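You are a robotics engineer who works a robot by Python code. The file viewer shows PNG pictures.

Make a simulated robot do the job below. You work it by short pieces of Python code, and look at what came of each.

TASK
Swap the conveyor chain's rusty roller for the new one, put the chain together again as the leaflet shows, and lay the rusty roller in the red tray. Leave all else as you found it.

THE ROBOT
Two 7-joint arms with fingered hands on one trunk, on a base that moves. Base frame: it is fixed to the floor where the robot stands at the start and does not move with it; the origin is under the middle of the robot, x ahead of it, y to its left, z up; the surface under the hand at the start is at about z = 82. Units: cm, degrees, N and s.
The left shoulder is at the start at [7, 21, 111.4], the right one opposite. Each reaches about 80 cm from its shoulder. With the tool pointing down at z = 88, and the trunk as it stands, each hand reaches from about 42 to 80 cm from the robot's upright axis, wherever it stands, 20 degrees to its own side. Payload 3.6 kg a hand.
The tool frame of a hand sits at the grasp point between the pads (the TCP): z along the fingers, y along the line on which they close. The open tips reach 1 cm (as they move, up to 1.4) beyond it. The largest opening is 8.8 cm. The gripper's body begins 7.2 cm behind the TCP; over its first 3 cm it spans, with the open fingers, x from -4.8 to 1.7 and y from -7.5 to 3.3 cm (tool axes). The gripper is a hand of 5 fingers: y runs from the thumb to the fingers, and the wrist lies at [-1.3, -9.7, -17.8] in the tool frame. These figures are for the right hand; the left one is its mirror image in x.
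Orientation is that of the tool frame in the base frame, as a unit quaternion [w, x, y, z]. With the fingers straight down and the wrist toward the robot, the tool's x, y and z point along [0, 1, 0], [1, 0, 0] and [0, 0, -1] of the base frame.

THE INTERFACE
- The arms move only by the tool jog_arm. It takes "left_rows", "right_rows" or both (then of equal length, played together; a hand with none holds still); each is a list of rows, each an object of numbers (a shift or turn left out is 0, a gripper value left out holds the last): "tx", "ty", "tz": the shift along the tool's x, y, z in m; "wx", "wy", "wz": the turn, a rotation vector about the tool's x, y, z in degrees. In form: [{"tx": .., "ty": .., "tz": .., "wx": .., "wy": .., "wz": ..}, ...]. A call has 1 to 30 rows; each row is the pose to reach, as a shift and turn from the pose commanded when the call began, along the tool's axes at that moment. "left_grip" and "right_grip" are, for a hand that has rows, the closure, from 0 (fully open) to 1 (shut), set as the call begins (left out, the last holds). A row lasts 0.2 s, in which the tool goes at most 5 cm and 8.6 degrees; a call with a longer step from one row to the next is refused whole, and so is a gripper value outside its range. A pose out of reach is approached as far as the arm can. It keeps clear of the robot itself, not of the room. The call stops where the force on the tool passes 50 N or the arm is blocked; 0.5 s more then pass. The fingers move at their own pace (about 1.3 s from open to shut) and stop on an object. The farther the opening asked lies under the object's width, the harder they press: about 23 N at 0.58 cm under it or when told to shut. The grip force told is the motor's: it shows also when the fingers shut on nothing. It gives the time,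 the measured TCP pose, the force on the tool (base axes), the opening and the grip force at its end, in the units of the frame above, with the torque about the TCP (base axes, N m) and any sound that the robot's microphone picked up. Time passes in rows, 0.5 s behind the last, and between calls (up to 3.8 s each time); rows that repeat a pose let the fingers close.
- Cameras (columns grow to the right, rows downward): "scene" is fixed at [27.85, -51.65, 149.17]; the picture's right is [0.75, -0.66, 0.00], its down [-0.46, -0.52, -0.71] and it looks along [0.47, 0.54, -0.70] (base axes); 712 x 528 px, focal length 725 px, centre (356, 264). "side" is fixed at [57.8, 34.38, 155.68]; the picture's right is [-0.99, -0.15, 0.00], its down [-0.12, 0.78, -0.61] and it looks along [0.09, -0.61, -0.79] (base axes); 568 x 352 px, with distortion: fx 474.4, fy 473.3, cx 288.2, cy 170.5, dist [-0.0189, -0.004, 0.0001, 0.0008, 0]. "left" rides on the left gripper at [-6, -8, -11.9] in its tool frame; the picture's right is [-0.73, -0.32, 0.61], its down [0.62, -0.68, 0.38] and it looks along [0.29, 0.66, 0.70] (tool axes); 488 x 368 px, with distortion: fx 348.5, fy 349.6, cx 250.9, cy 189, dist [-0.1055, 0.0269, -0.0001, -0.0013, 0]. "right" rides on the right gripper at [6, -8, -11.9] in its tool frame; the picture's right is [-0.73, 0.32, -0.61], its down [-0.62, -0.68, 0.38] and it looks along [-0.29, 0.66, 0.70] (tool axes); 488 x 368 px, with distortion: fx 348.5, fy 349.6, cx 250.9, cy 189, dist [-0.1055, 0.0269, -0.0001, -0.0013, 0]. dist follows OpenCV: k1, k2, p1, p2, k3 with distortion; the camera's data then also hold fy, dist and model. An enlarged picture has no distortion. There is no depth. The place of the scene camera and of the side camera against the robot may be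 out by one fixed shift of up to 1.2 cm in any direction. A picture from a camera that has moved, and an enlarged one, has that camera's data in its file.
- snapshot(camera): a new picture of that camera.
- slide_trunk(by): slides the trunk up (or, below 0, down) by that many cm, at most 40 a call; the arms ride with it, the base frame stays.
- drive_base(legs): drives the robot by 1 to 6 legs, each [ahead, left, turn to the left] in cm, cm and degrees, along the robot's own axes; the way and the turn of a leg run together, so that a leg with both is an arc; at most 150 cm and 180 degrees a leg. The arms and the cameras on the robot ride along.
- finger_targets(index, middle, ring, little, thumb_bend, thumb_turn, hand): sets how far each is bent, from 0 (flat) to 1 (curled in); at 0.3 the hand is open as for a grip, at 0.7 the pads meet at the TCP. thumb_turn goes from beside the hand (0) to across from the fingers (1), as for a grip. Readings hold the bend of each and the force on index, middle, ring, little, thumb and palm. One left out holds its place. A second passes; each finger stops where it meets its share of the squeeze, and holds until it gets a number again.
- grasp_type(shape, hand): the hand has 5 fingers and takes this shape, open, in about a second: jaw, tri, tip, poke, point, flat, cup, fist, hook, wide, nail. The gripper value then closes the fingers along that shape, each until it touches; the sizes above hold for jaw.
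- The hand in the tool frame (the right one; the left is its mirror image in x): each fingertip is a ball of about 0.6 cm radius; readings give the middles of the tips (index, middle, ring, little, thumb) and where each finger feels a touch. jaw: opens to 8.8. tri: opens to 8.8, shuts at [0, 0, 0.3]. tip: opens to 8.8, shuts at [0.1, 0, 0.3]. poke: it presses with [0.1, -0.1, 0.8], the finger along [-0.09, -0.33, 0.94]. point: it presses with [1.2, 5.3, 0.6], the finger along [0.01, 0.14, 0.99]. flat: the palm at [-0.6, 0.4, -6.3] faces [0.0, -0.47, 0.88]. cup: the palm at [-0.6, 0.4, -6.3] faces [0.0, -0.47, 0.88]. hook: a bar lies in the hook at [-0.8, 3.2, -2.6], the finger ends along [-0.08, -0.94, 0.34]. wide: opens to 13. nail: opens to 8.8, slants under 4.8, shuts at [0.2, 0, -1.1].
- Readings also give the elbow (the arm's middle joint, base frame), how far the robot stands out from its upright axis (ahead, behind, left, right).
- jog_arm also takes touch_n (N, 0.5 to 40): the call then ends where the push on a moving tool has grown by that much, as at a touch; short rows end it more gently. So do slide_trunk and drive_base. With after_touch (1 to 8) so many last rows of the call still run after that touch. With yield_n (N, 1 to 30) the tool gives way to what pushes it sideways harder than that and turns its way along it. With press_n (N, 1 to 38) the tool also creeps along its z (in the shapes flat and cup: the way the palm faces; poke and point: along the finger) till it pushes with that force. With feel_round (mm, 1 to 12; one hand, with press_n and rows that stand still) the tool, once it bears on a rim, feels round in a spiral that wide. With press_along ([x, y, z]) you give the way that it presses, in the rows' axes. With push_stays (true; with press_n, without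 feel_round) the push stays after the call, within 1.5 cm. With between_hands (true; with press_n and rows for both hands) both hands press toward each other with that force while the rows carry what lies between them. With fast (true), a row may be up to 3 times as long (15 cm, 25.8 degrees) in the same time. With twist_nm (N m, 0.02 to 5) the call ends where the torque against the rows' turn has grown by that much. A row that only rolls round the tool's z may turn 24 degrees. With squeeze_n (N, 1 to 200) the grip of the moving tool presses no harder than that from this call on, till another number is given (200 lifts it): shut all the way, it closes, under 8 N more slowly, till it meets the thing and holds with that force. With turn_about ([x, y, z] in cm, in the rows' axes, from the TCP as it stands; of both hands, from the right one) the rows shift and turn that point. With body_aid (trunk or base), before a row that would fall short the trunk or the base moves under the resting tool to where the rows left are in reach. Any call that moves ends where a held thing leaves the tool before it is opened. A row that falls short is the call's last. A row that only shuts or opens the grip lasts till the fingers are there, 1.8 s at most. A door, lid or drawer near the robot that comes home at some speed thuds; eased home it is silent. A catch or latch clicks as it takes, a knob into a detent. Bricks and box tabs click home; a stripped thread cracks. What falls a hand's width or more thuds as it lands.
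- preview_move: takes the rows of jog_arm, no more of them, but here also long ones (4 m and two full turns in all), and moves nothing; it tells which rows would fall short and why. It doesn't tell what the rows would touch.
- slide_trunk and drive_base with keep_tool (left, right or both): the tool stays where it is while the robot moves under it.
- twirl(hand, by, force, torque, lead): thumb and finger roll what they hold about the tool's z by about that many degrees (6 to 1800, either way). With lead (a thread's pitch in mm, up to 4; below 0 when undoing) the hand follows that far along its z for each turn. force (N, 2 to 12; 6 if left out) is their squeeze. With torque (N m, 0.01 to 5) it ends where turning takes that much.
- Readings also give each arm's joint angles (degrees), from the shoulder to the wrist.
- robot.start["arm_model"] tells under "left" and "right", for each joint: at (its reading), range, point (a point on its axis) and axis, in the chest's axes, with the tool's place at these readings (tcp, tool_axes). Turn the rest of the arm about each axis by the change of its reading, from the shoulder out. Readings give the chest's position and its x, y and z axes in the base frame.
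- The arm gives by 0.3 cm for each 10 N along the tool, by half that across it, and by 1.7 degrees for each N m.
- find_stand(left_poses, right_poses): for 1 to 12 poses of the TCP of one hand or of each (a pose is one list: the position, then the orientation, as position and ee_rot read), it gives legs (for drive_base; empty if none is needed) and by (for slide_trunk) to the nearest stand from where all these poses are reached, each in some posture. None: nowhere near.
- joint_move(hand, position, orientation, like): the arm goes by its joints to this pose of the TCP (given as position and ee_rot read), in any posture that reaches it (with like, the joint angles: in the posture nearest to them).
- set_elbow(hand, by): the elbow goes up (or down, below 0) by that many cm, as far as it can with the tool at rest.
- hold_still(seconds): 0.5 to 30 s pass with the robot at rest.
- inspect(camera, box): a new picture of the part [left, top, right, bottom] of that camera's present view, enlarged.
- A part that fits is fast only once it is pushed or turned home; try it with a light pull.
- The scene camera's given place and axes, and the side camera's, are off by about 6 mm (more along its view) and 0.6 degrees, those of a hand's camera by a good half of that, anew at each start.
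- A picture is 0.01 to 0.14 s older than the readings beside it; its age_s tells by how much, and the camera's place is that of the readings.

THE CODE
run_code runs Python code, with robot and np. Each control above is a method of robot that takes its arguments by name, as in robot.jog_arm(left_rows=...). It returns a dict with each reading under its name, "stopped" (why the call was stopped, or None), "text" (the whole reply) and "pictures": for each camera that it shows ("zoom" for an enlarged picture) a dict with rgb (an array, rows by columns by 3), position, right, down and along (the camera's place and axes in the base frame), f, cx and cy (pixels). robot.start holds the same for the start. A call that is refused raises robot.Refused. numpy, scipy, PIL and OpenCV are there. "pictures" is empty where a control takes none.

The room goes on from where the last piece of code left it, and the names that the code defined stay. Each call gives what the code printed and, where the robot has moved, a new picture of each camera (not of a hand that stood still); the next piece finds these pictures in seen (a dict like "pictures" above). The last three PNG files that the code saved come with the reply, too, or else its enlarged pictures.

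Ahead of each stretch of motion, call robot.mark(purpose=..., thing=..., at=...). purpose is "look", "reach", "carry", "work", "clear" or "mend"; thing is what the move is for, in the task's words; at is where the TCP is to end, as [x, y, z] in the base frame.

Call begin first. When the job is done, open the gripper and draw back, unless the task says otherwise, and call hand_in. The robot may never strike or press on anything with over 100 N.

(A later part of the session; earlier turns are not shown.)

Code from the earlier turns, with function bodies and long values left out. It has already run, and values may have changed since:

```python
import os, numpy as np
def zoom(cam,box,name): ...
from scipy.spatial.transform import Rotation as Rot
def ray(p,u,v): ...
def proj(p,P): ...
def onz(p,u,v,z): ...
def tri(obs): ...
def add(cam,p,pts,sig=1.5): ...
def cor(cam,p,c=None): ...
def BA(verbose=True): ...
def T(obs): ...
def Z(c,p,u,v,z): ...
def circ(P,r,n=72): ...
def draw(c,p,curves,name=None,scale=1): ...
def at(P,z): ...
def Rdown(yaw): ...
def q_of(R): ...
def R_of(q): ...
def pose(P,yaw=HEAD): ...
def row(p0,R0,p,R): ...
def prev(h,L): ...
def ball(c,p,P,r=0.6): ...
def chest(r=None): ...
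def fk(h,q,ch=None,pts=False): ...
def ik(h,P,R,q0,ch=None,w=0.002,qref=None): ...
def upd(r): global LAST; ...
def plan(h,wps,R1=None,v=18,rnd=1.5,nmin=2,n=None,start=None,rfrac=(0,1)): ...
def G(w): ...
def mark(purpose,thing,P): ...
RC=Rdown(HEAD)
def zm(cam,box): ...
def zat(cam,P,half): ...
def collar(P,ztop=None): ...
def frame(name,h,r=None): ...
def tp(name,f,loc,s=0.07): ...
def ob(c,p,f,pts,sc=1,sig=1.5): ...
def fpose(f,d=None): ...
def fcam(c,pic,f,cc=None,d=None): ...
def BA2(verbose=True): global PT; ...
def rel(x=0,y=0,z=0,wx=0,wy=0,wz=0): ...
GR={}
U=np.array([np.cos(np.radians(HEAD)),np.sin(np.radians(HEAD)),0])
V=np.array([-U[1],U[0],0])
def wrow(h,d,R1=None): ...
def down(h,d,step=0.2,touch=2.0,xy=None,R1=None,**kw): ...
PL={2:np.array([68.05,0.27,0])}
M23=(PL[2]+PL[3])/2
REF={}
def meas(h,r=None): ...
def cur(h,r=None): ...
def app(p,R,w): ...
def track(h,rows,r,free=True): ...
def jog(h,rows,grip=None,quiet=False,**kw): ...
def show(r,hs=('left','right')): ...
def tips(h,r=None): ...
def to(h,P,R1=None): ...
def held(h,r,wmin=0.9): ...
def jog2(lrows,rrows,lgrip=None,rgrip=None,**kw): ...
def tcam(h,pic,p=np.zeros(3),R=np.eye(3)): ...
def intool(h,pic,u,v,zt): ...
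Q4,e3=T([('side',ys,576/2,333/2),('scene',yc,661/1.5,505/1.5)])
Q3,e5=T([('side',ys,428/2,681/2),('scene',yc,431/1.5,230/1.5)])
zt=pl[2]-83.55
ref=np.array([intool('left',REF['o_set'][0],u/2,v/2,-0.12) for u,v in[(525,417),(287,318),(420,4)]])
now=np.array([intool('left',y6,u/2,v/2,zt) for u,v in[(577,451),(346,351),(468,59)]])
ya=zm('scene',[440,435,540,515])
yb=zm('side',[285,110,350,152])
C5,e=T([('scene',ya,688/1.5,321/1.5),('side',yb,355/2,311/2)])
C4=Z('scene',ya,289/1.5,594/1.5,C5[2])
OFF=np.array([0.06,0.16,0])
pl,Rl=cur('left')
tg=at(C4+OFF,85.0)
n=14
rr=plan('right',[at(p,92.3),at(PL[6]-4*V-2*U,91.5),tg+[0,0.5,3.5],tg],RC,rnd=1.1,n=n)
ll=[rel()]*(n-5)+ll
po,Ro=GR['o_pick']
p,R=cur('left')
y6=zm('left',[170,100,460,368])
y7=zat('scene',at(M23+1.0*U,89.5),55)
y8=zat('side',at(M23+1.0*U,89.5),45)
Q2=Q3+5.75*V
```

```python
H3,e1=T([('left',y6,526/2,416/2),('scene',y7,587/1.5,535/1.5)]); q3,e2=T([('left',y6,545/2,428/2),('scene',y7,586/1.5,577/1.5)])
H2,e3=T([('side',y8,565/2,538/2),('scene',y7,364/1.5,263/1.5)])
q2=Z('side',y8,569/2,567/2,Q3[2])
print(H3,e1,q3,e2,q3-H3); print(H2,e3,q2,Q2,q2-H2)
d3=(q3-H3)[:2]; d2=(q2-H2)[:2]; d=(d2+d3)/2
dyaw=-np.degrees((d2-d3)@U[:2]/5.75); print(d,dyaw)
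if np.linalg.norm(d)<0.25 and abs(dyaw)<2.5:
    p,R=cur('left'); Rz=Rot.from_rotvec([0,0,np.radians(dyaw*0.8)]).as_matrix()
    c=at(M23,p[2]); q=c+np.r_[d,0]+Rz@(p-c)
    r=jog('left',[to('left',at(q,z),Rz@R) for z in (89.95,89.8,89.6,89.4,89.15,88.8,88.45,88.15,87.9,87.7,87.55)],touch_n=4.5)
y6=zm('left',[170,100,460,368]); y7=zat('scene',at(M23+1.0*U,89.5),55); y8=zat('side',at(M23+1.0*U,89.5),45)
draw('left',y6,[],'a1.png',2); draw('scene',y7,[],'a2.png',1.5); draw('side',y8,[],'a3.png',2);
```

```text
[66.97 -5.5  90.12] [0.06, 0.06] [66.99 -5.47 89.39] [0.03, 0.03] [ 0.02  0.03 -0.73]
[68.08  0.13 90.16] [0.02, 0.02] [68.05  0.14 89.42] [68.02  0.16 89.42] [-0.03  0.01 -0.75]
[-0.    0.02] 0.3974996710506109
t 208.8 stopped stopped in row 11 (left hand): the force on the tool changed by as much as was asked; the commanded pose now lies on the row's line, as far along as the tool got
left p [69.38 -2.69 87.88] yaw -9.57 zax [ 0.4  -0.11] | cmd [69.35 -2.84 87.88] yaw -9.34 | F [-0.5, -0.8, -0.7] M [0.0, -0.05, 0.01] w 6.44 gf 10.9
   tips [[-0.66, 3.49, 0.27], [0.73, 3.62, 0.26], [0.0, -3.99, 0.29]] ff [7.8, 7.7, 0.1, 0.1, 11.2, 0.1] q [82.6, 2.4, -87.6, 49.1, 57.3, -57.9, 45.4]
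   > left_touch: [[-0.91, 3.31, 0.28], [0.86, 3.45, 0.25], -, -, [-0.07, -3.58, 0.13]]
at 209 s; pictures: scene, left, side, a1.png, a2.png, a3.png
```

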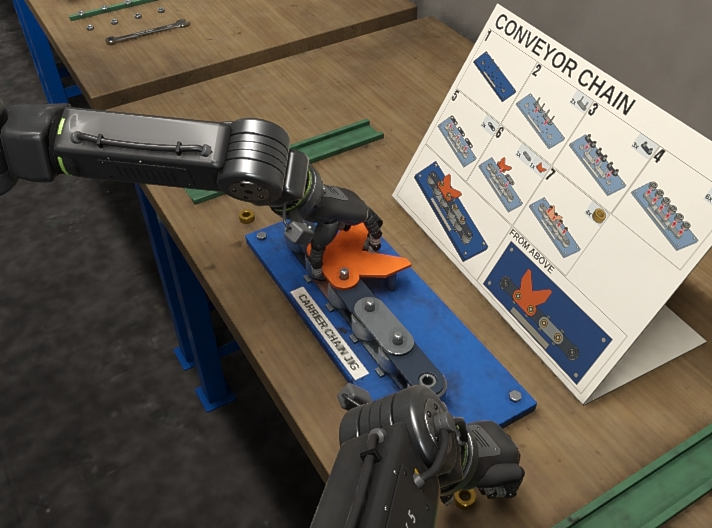

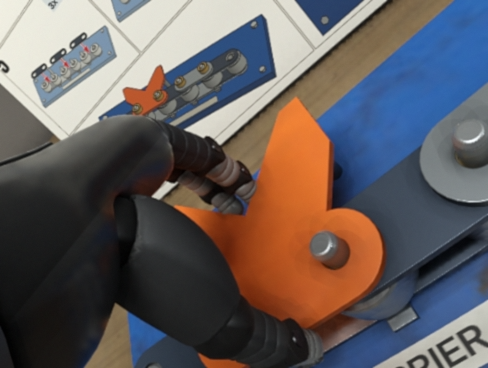

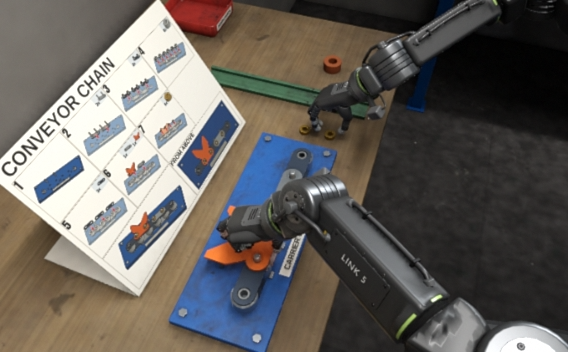

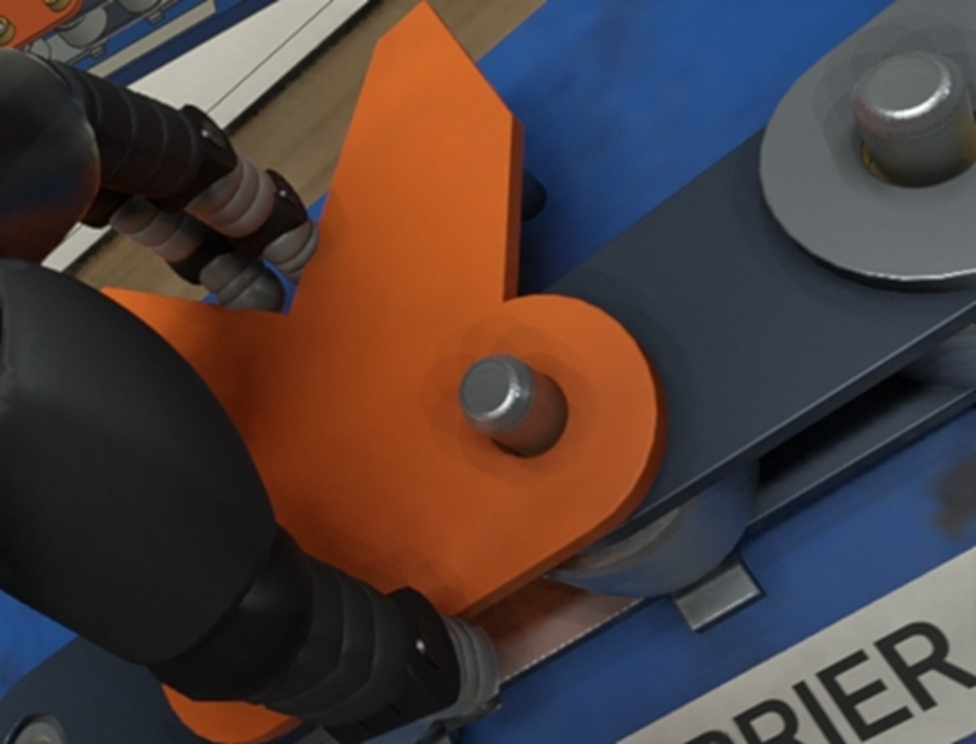

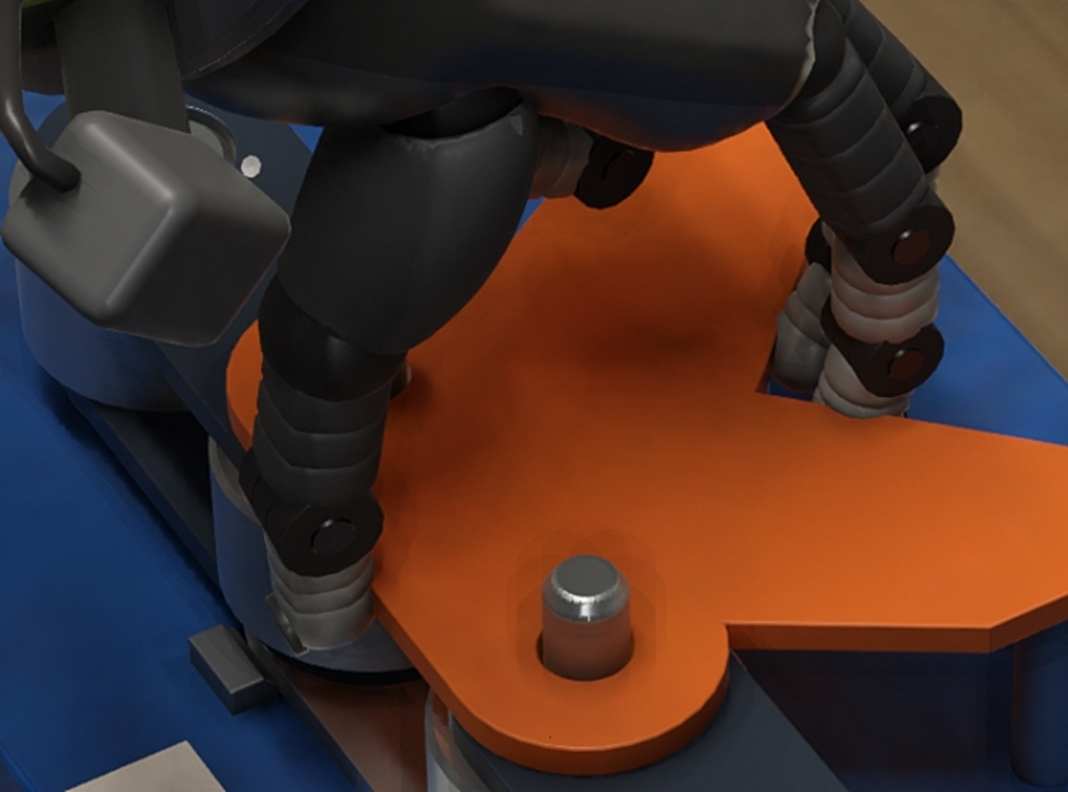

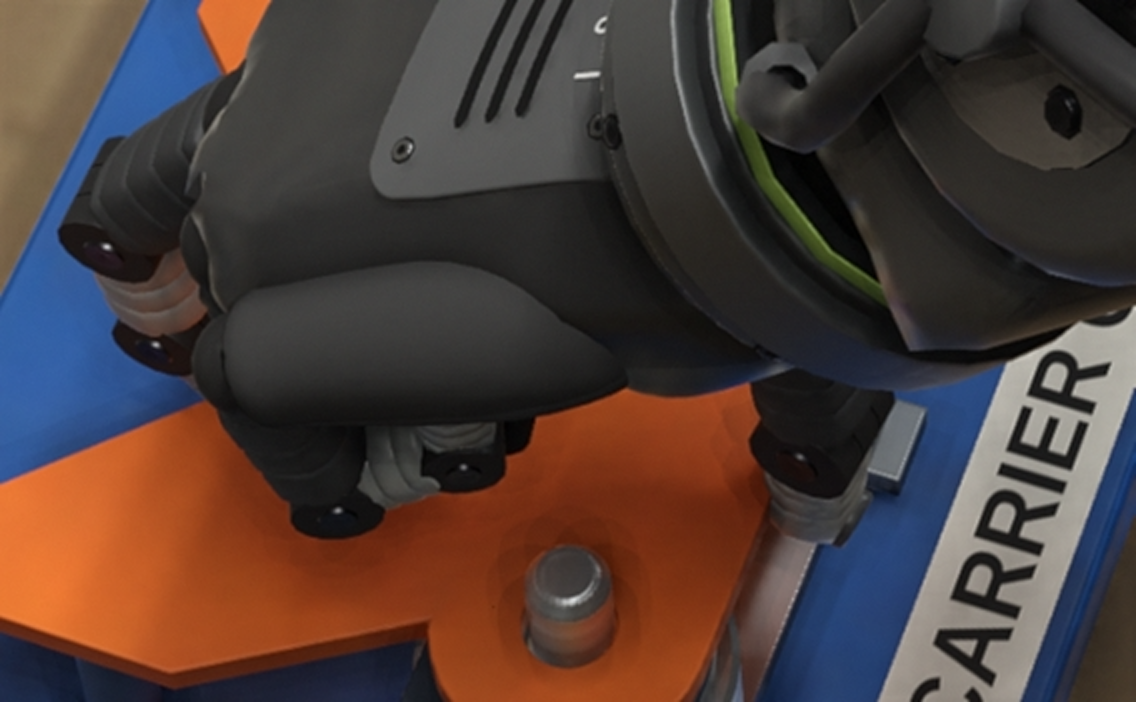

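```python
pl,Rl=cur('left'); p,R=cur('right')
mark('clear','orange outer plate',pl+[0,0,5])
r=jog('left',[rel(),rel(z=-0.05),rel(z=-0.7),rel(z=-2.2),rel(z=-3.3)],grip=G(7.9),squeeze_n=200,quiet=True)
y8=zm('right',[128,185,288,345]); c=intool('right',y8,560/2,378/2,p[2]-83.0); print('collar in tool',c)
tg=at(p+R@np.r_[c[:2],0],83.03); print(tg)
CL3=np.array([67.98,17.32,0]); CL2=np.array([73.76,16.74,0])
mark('reach','collar',tg)
n=14
ll=plan('left',[at(pl,92.3),at(PL[1]+5*V,91.3),at(CL3,88.5),at(CL3,85.0)],RC,rnd=1.1,n=n)
rr=plan('right',[tg],RC,n=5); rr=[rel()]*(n-5)+rr
r=jog2(ll,rr,lgrip=G(3.4))
y8=zm('right',[128,185,288,345]); y6=zm('left',[200,185,360,345])
draw('right',y8,[],'a1.png',2); draw('left',y6,[],'a2.png',2);
```

```text
collar in tool [-0.15 -0.01  2.  ]
[ 59.42 -32.77  83.03]
t 215.0 stopped None
left p [68.14 17.34 84.86] yaw -10.07 zax [ 0.32 -0.03] | cmd [68.   17.32 84.98] yaw -10.04 | F [-0.1, -0.5, -0.5] M [-0.01, 0.01, 0.0] w 3.36 gf 0.0
   tips [[-0.75, 2.24, 0.44], [0.69, 2.37, 0.32], [-0.01, -2.28, 0.17]] ff [0.1, 0.0, 0.0, 0.0, 0.0, 0.0] q [76.0, 33.3, -83.6, 70.4, 59.1, -52.3, 34.7]
right p [ 59.61 -32.89  83.09] yaw -9.98 zax [ 0.07 -0.09] | cmd [ 59.42 -32.77  83.03] yaw -10.03 | F [-0.2, -0.5, 4.1] M [0.0, 0.04, 0.02] w 3.36 gf 0.0
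   tips [[0.71, 2.24, 0.33], [-0.72, 2.31, 0.29], [-0.03, -2.43, 0.32]] ff [0.3, 0.1, 0.0, 0.1, 3.4, 0.0] q [92.1, 57.9, -113.5, 93.2, 53.6, -46.2, 65.5]
   > right_touch: [-, -, -, -, [0.3, -2.65, 0.95]]
at 215 s; pictures: scene, right, left, side, a1.png, a2.png
```

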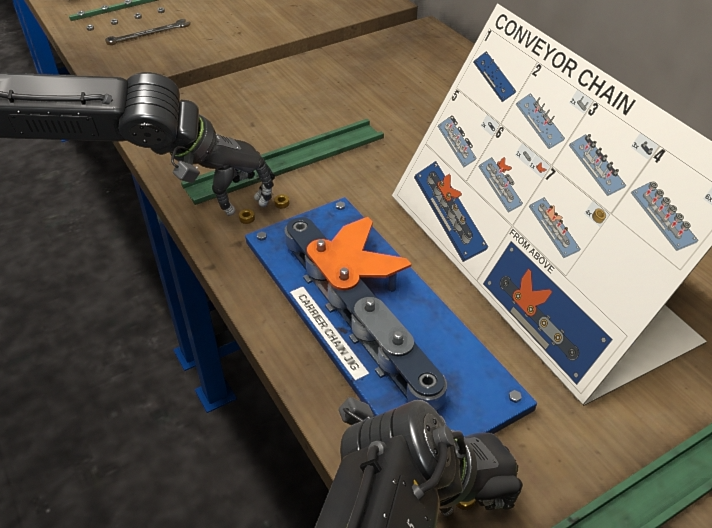

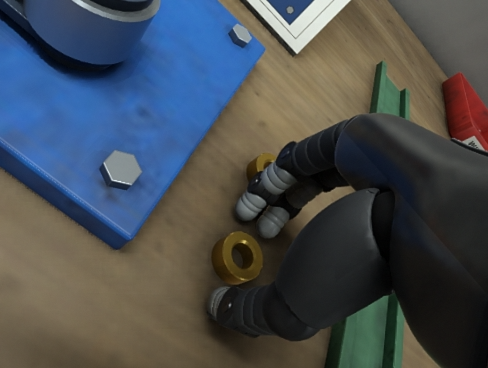

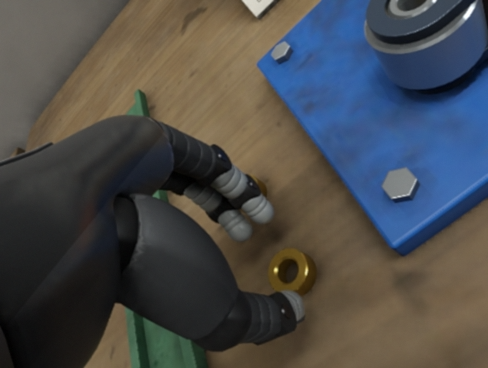

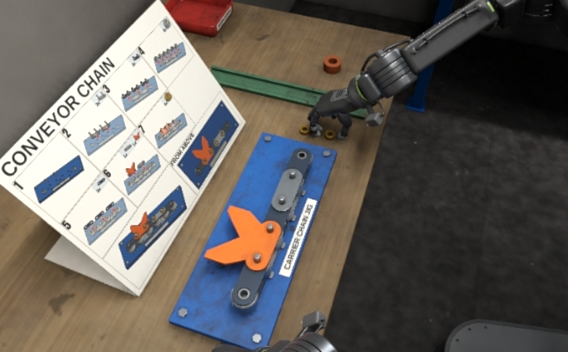

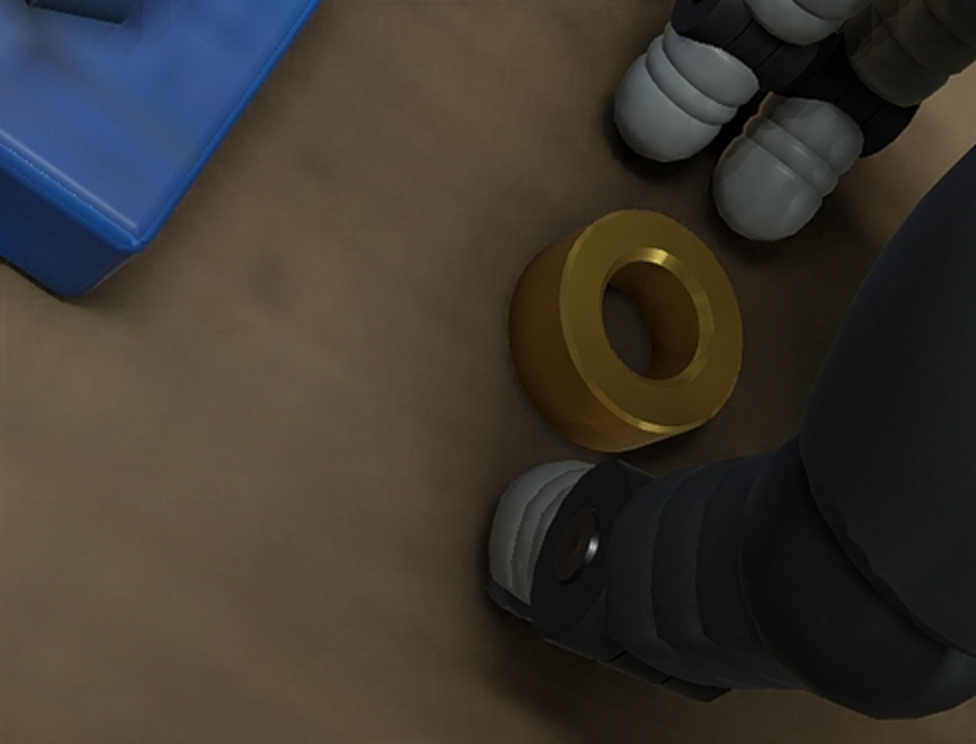

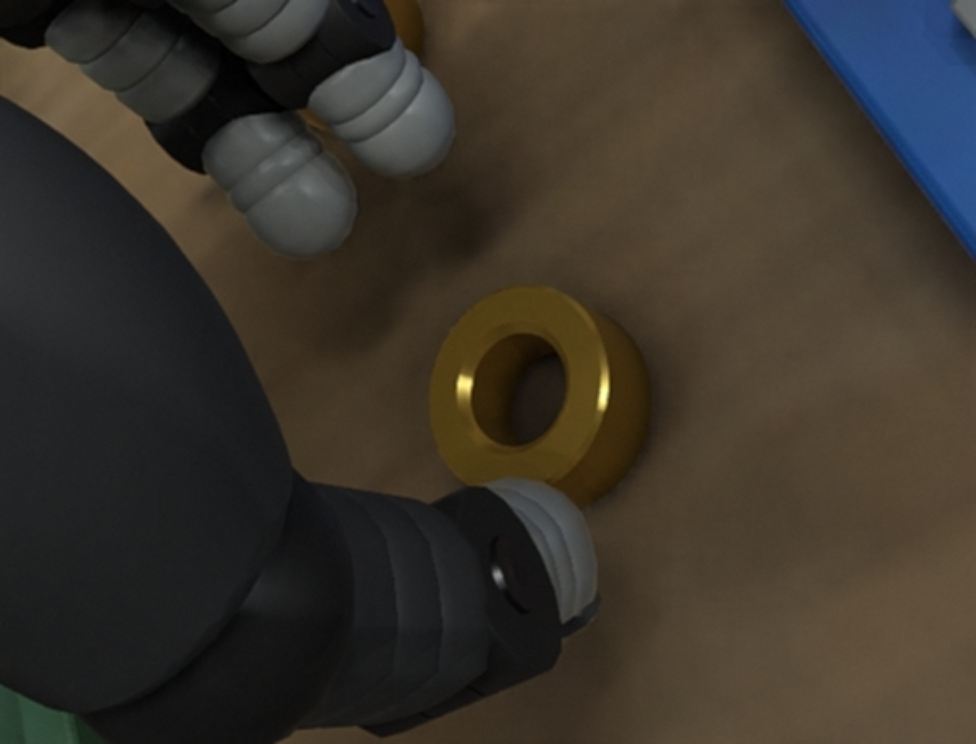

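```python
c=intool('right',y8,652/2,319/2,-0.1); cref=intool('right',REF['c5_pick'][0],678/2,316/2,0.0); print(c,cref)
r=jog('right',[rel(x=float(c[0]-cref[0])*0.8,y=float(c[1]-cref[1])*0.5,z=-0.14)],quiet=True)
r=jog('right',[rel()]*4,grip=1.0,squeeze_n=12)
y8=zm('right',[128,185,288,345]); draw('right',y8,[],'a3.png',2)
if held('right',r,1.2):
    p,R=cur('right'); tg=at(PL[4],89.0)
    mark('carry','collar',tg)
    r=jog('right',plan('right',[p+[0,0,5.5],at(p+5*V+1.5*U,91.5),at(tg-3*V,92.5),at(tg,92.1),at(tg,90.7)],RC,v=18,rnd=1.0))
y6=zm('right',[128,185,288,345]); y7=zat('side',at(PL[4],89.5),36); y9=zat('scene',at(PL[4],89.5),45)
draw('right',y6,[],'a1.png',2); draw('side',y7,[Q4],'a2.png',2); draw('scene',y9,[Q4],'a3.png',1.5);
```

```text
[ 0.17 -0.13 -0.1 ] [-0.13  0.15  0.  ]
t 218.5 stopped None
right p [ 59.5  -32.59  83.04] yaw -9.98 zax [ 0.15 -0.18] | cmd [ 59.37 -32.53  83.13] yaw -10.02 | F [0.0, -0.5, -1.3] M [-0.01, 0.01, -0.02] w 1.31 gf 8.4
   tips [[0.7, 1.01, 0.39], [-0.67, 1.28, 0.37], [0.11, -1.37, 0.21]] ff [3.3, 5.3, 0.0, 0.1, 8.1, 0.1] q [92.1, 57.8, -113.3, 93.9, 53.0, -46.8, 66.3]
   > left_mean force: [0.11, 0.25, 0.01]
   > right_mean force: [0.07, -0.08, 0.09]
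   > right_touch: [[0.53, 0.71, 0.33], [-0.54, 0.92, 0.33], -, -, [-0.17, -0.97, 0.16]]
t 222.6 stopped None
right p [ 66.07 -11.    90.67] yaw -9.98 zax [ 0.15 -0.18] | cmd [ 66.05 -11.05  90.7 ] yaw -10.02 | F [0.2, -0.4, -0.4] M [0.02, 0.04, 0.02] w 1.16 gf 10.8
   tips [[0.72, 0.92, 0.37], [-0.72, 1.21, 0.32], [-0.03, -1.43, 0.28]] ff [3.5, 6.6, 0.0, 0.1, 9.5, 0.1] q [95.0, 24.7, -105.5, 78.1, 60.6, -63.6, 74.5]
   > right_touch: [[0.56, 0.63, 0.3], [-0.62, 0.99, 0.35], -, -, [-0.11, -1.01, 0.35]]
at 223 s; pictures: scene, right, side, a1.png, a2.png, a3.png
```

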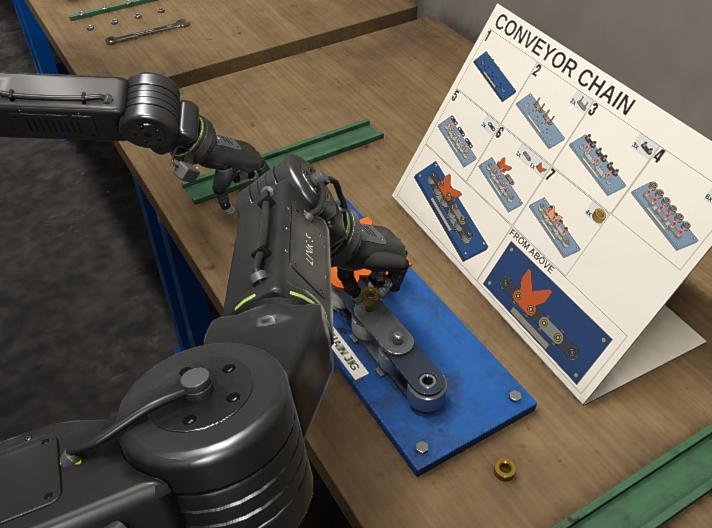

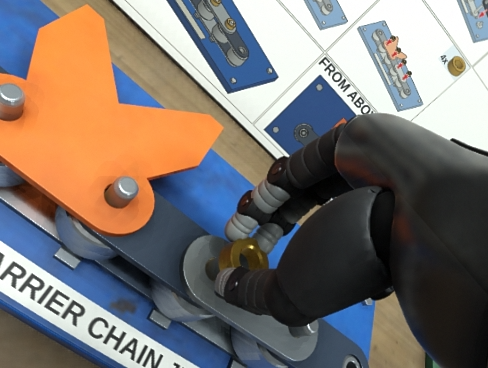

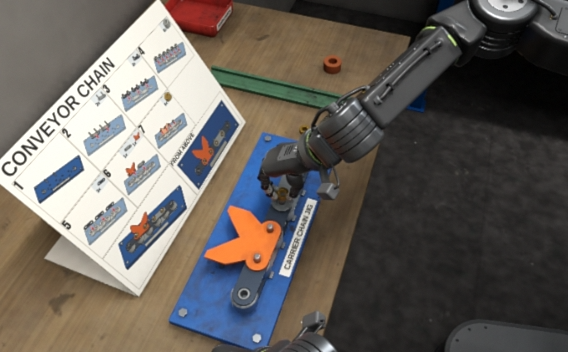

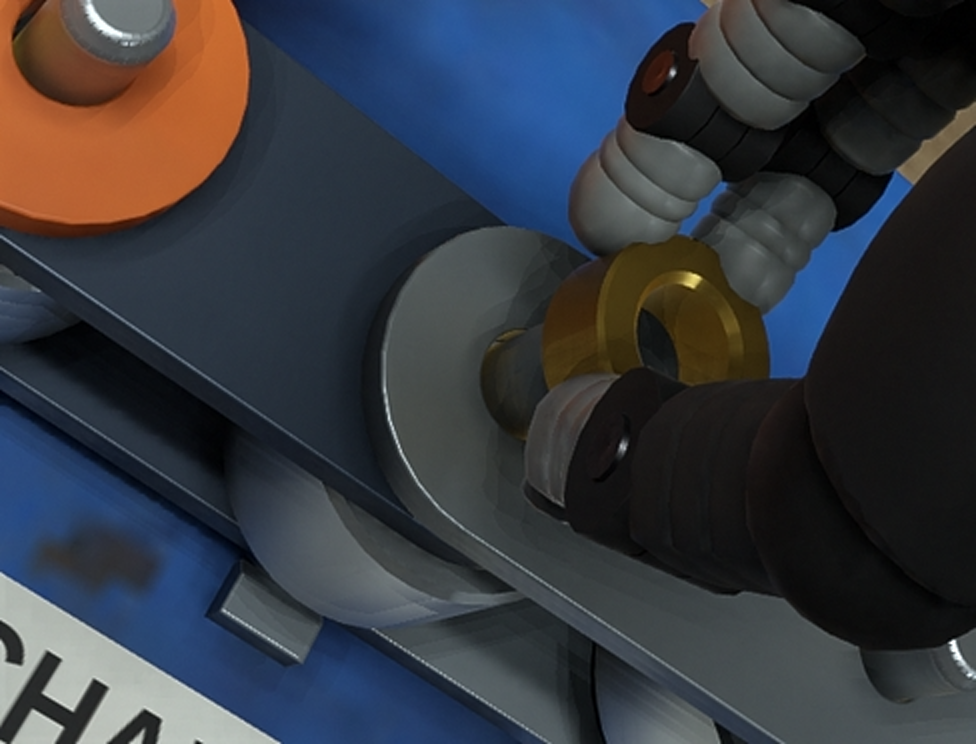

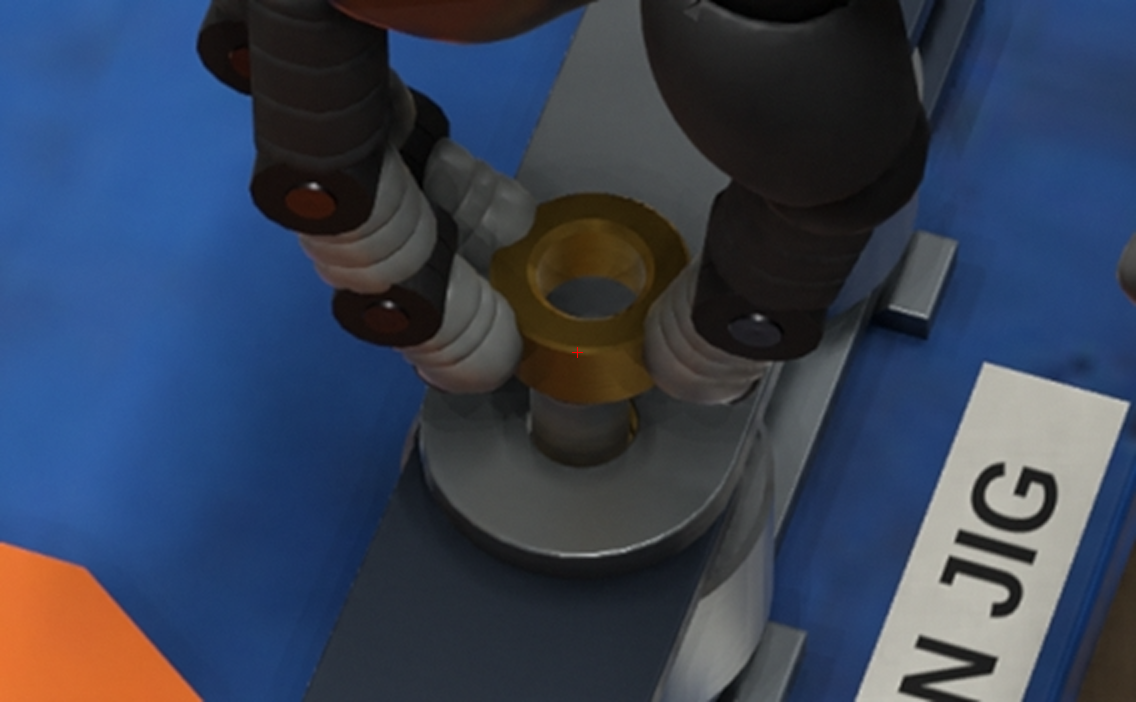

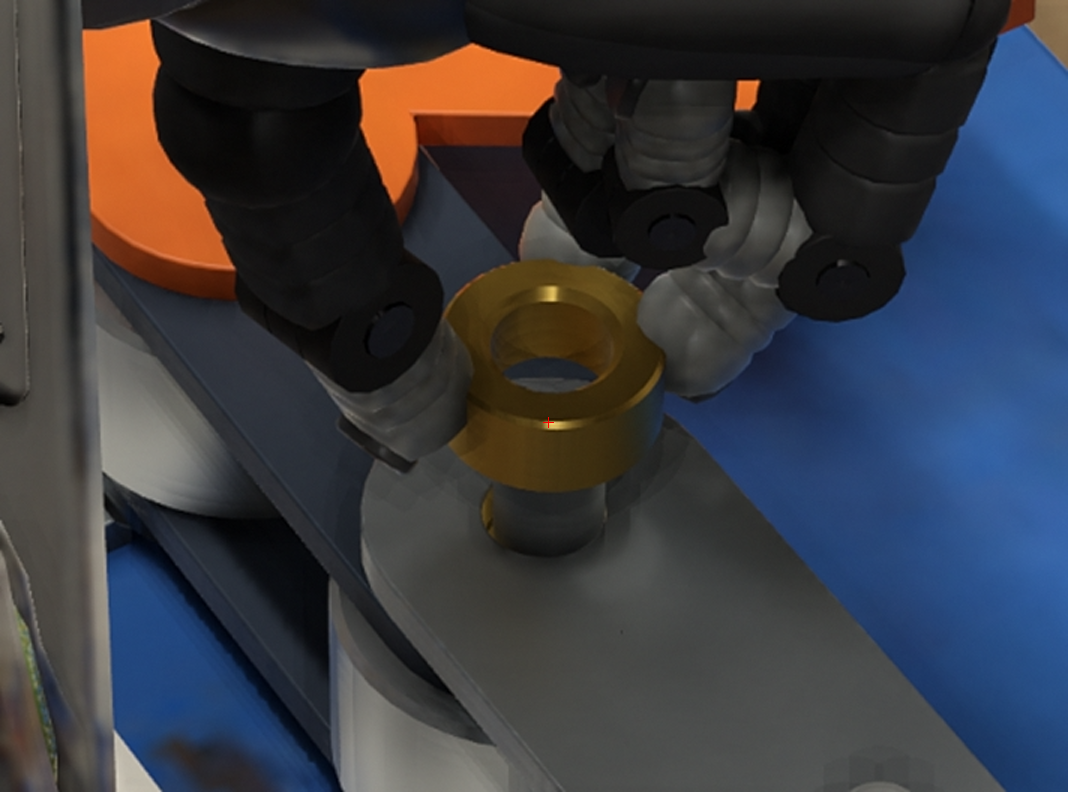

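```python
c,e=T([('side',y7,592/2,268/2),('scene',y9,553/1.5,340/1.5)]); d=Q4-c; print(c,e,d)
if np.linalg.norm(d[:2])<0.35:
    p,R=cur('right'); q=p+np.r_[d[:2],0]; zs=p[2]-(c[2]-(Q4[2]-0.25))   # seated: collar top 0.25 under the pin's top
    print('seat at',zs)
    mark('work','collar',at(q,zs))
    r=jog('right',[to('right',at(q,z)) for z in [p[2]-0.05,p[2]-0.2,zs+1.2,zs+1.0,zs+0.75,zs+0.5,zs+0.25,zs,zs-0.2,zs-0.4,zs-0.6]],touch_n=12)
y6=zm('right',[128,185,288,345]); y7=zat('side',at(PL[4],89.5),36); y9=zat('scene',at(PL[4],89.5),45)
cs=[Q4,circ(Q4-[0,0,0.25],1.08)]
draw('right',y6,[],'a1.png',2); draw('side',y7,cs,'a2.png',2); draw('scene',y9,cs,'a3.png',1.5);
```

```text
[ 65.85 -11.41  90.78] [0.01, 0.01] [ 0.13  0.18 -1.38]
seat at 89.06384118409427
t 225.2 stopped None
right p [ 66.2  -10.9   89.03] yaw -9.98 zax [ 0.24 -0.1 ] | cmd [ 66.18 -10.87  88.46] yaw -10.02 | F [-0.4, -0.9, 9.4] M [0.06, 0.08, 0.0] w 1.27 gf 11.8
   tips [[0.72, 0.92, 0.37], [-0.72, 1.21, 0.32], [0.13, -1.34, 0.13]] ff [6.5, 11.2, 0.0, 0.0, 19.2, 0.1] q [92.8, 23.9, -105.6, 76.6, 59.1, -62.2, 75.1]
   > right_touch: [[0.47, 0.61, 0.35], [-0.58, 0.81, 0.42], -, -, [0.17, -1.22, 0.51]]
at 225 s; pictures: scene, right, side, a1.png, a2.png, a3.png
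```

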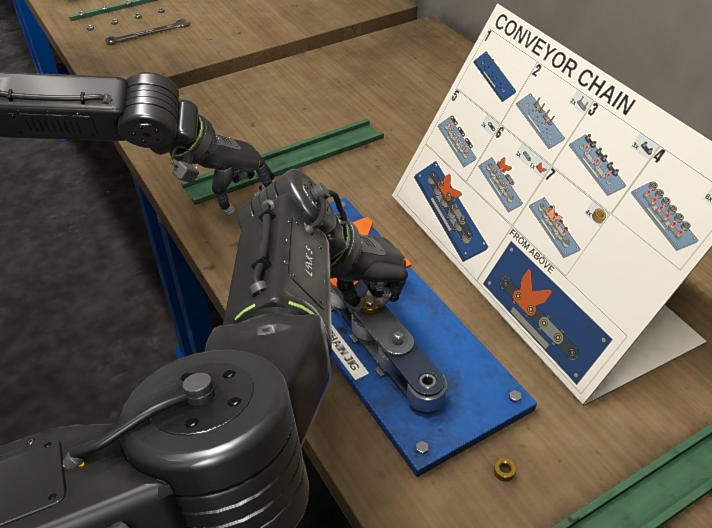

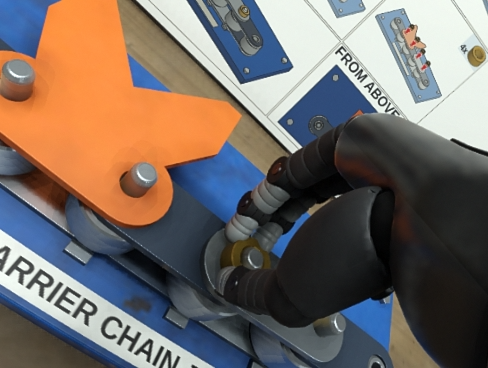

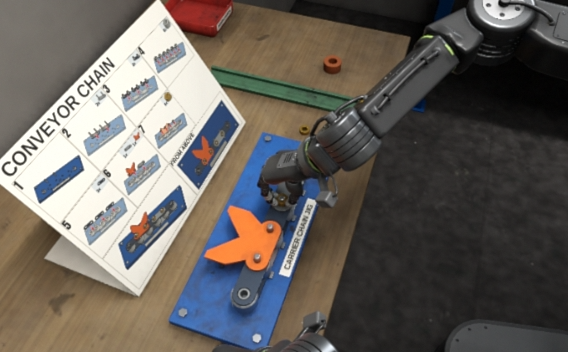

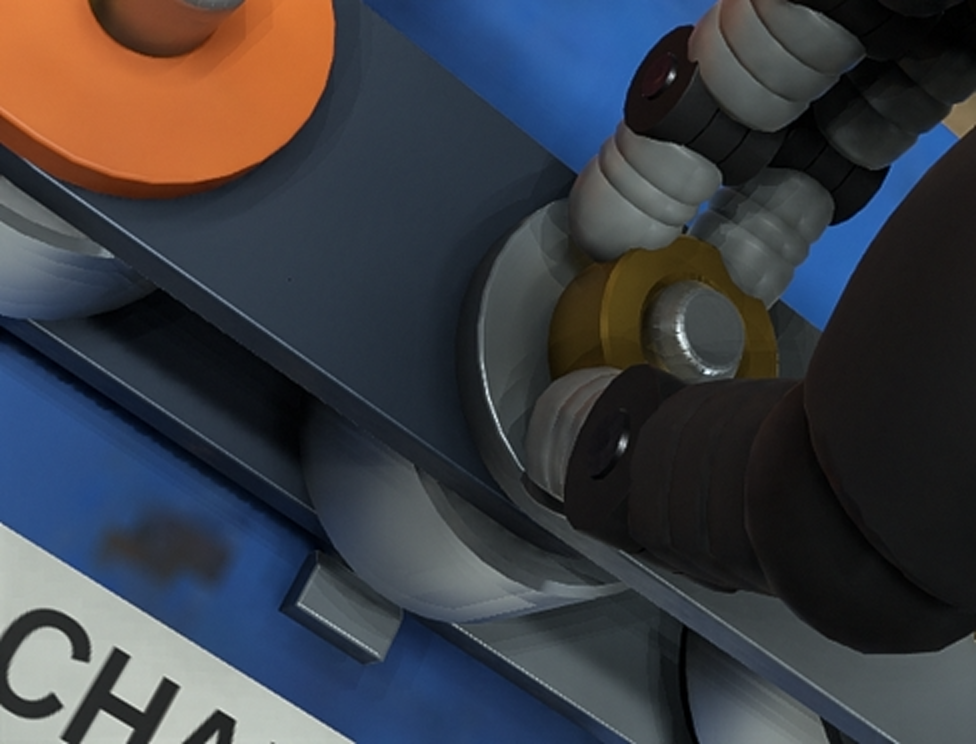

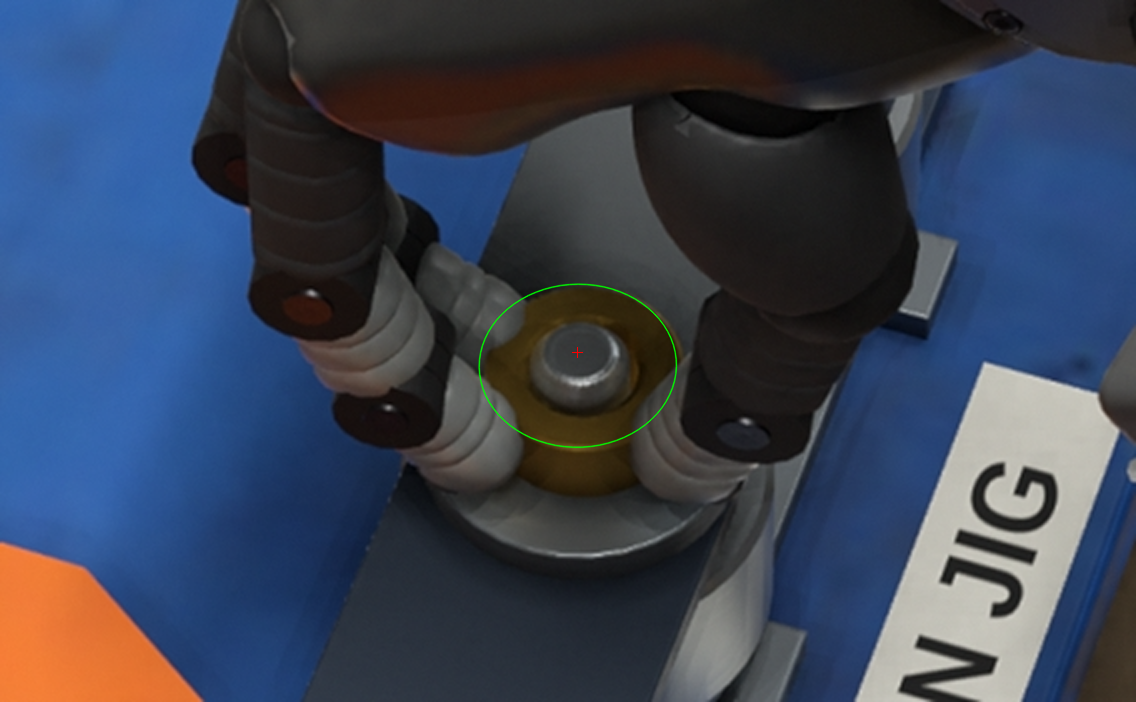

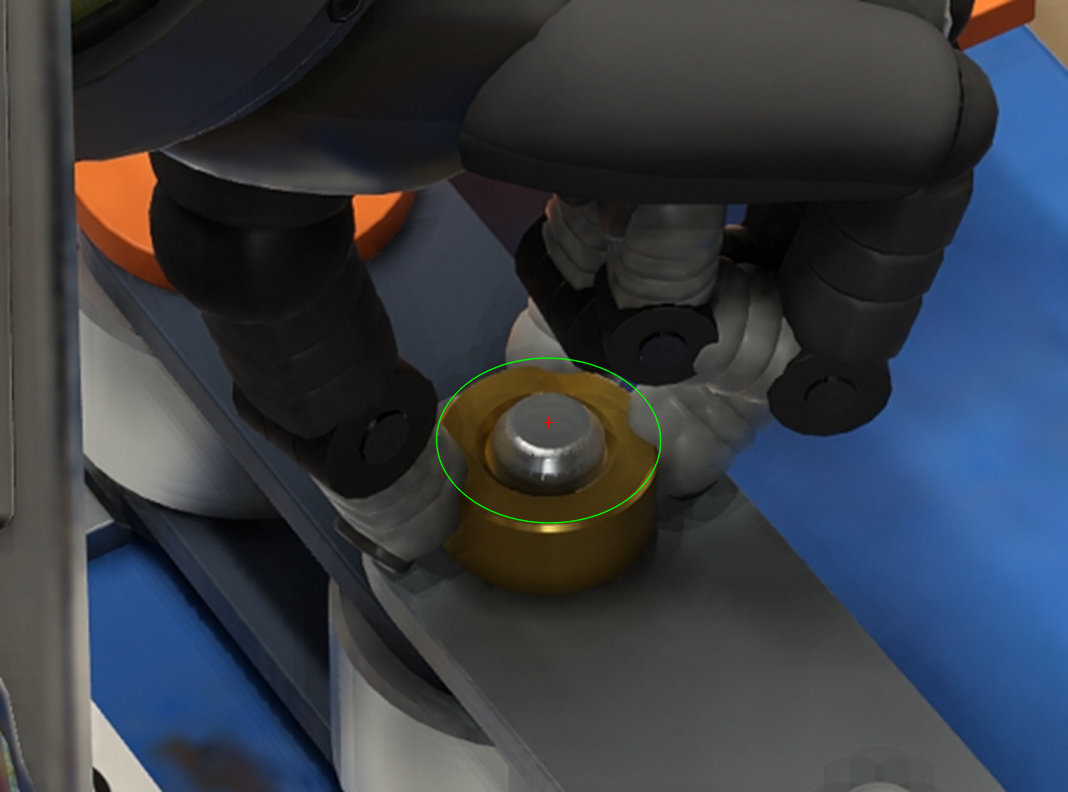

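```python
p,R=cur('right')
r=jog('right',[to('right',at(p,z)) for z in (88.8,89.1,89.3,89.3,89.3)])
y7=zat('side',at(PL[4],89.5),36); y9=zat('scene',at(PL[4],89.5),45)
draw('side',y7,cs,'a2.png',2); draw('scene',y9,cs,'a3.png',1.5);
```

```text
t 226.3 stopped None
right p [ 66.21 -10.8   89.21] yaw -9.98 zax [ 0.15 -0.18] | cmd [ 66.19 -10.86  89.29] yaw -10.02 | F [-0.3, 0.2, -0.1] M [-0.04, -0.03, -0.03] w 1.24 gf 11.9
   tips [[0.72, 0.92, 0.37], [-0.72, 1.21, 0.32], [0.0, -1.46, 0.19]] ff [5.3, 9.8, 0.0, 0.0, 11.8, 0.1] q [93.2, 24.1, -105.3, 77.1, 59.2, -62.9, 75.0]
   > left_mean force: [0.16, 0.02, -0.02]
   > right_mean force: [-0.02, 0.54, -0.41]
   > right_touch: [[0.55, 0.59, 0.29], [-0.62, 0.86, 0.27], -, -, [-0.1, -1.04, 0.21]]
at 226 s; pictures: scene, right, side, a2.png, a3.png
```

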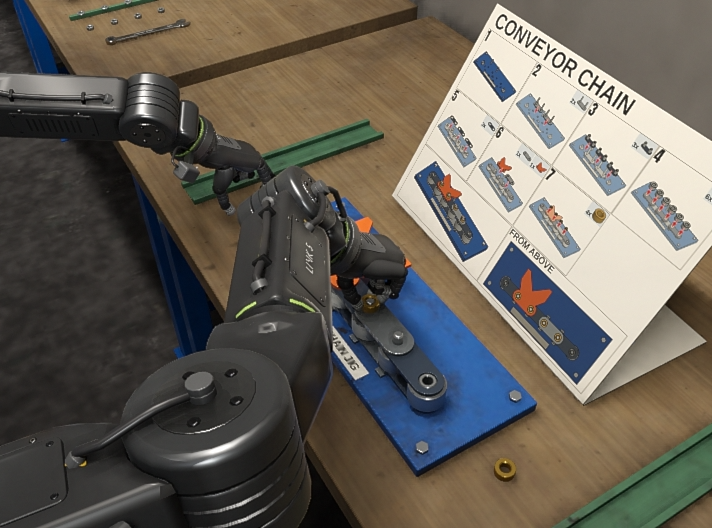

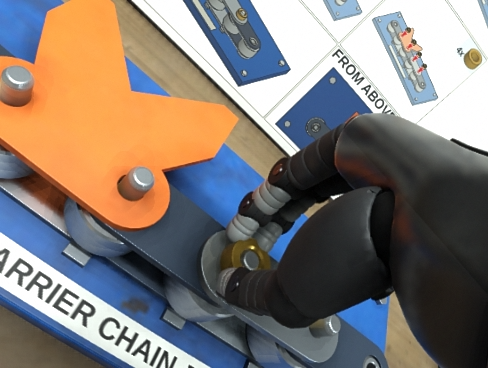

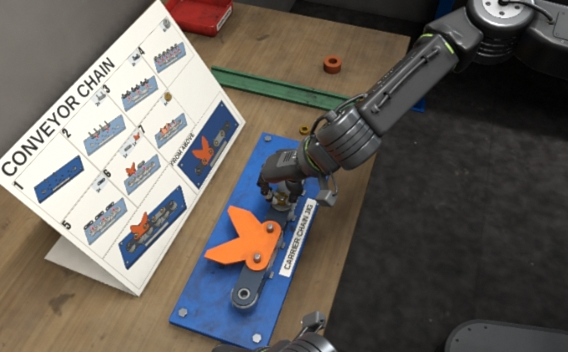

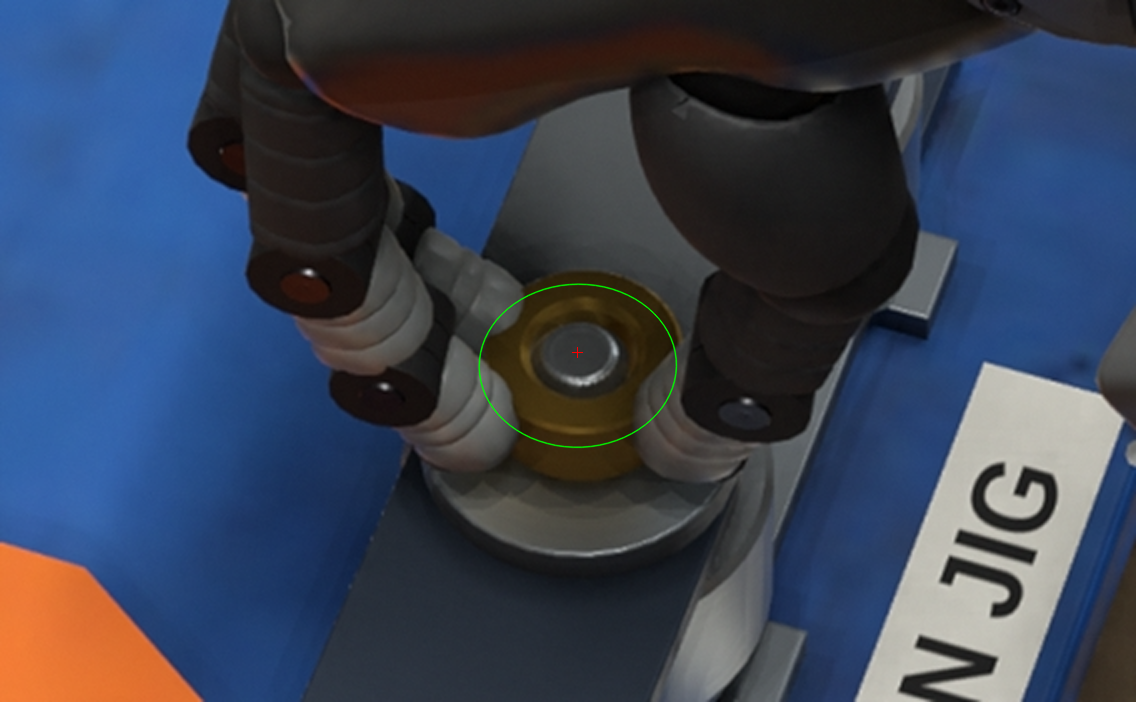

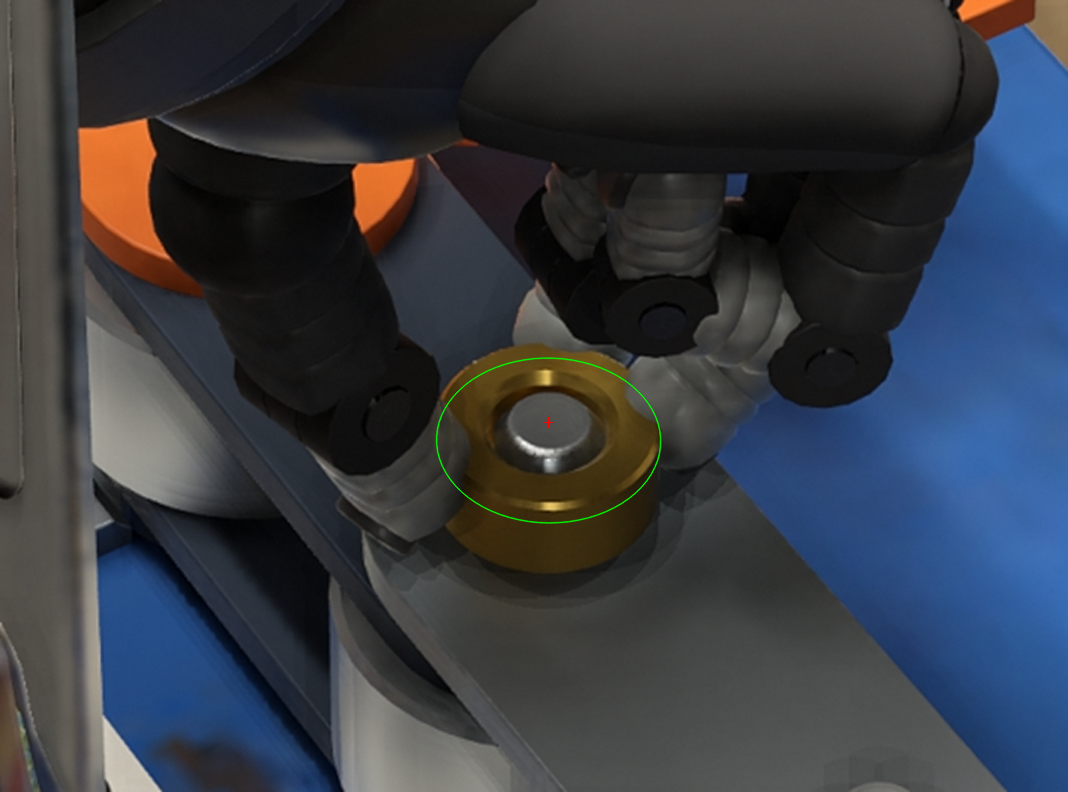

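```python
p,R=cur('right'); pin=at(p+R@np.array([-0.12,-0.1,0]),0); print('pin in the arm frame',pin,PL[4])
pin=(pin+PL[4])/2
top=at(pin-0.08*U,90.15)
mark('work','collar',at(top,89.6))
r=jog('right',[to('right',at(p,89.1)),to('right',at(p,89.3)),to('right',at(top,89.9)),to('right',top)],grip=G(2.5),squeeze_n=200,quiet=True)
r=jog('right',[rel()],grip=G(0.65))
y7=zat('side',at(PL[4],89.5),36); y9=zat('scene',at(PL[4],89.5),45)
tr=tips('right')[[0,1,4]]-OFF
draw('side',y7,cs+[ball('side',y7,t) for t in tr],'a2.png',2); draw('scene',y9,cs+[ball('scene',y9,t) for t in tr],'a3.png',1.5);
```

```text
pin in the arm frame [ 66.07 -10.96   0.  ] [ 66.05 -11.05   0.  ]
t 229.3 stopped None
right p [ 66.01 -10.91  90.18] yaw -9.98 zax [ 0.15 -0.18] | cmd [ 65.99 -10.97  90.16] yaw -10.01 | F [0.9, -0.2, -0.2] M [0.01, 0.0, 0.02] w 0.61 gf 0.1
   tips [[0.77, 0.89, 0.39], [-0.69, 0.96, 0.31], [0.05, -0.95, 0.18]] ff [0.1, 0.0, 0.1, 0.1, 0.1, 0.0] q [93.9, 24.8, -104.8, 78.2, 59.6, -63.8, 74.8]
   > left_mean force: [-0.02, -0.05, 0.03]
   > right_mean force: [-0.15, 0.05, -0.06]
at 229 s; pictures: scene, right, side, a2.png, a3.png
```

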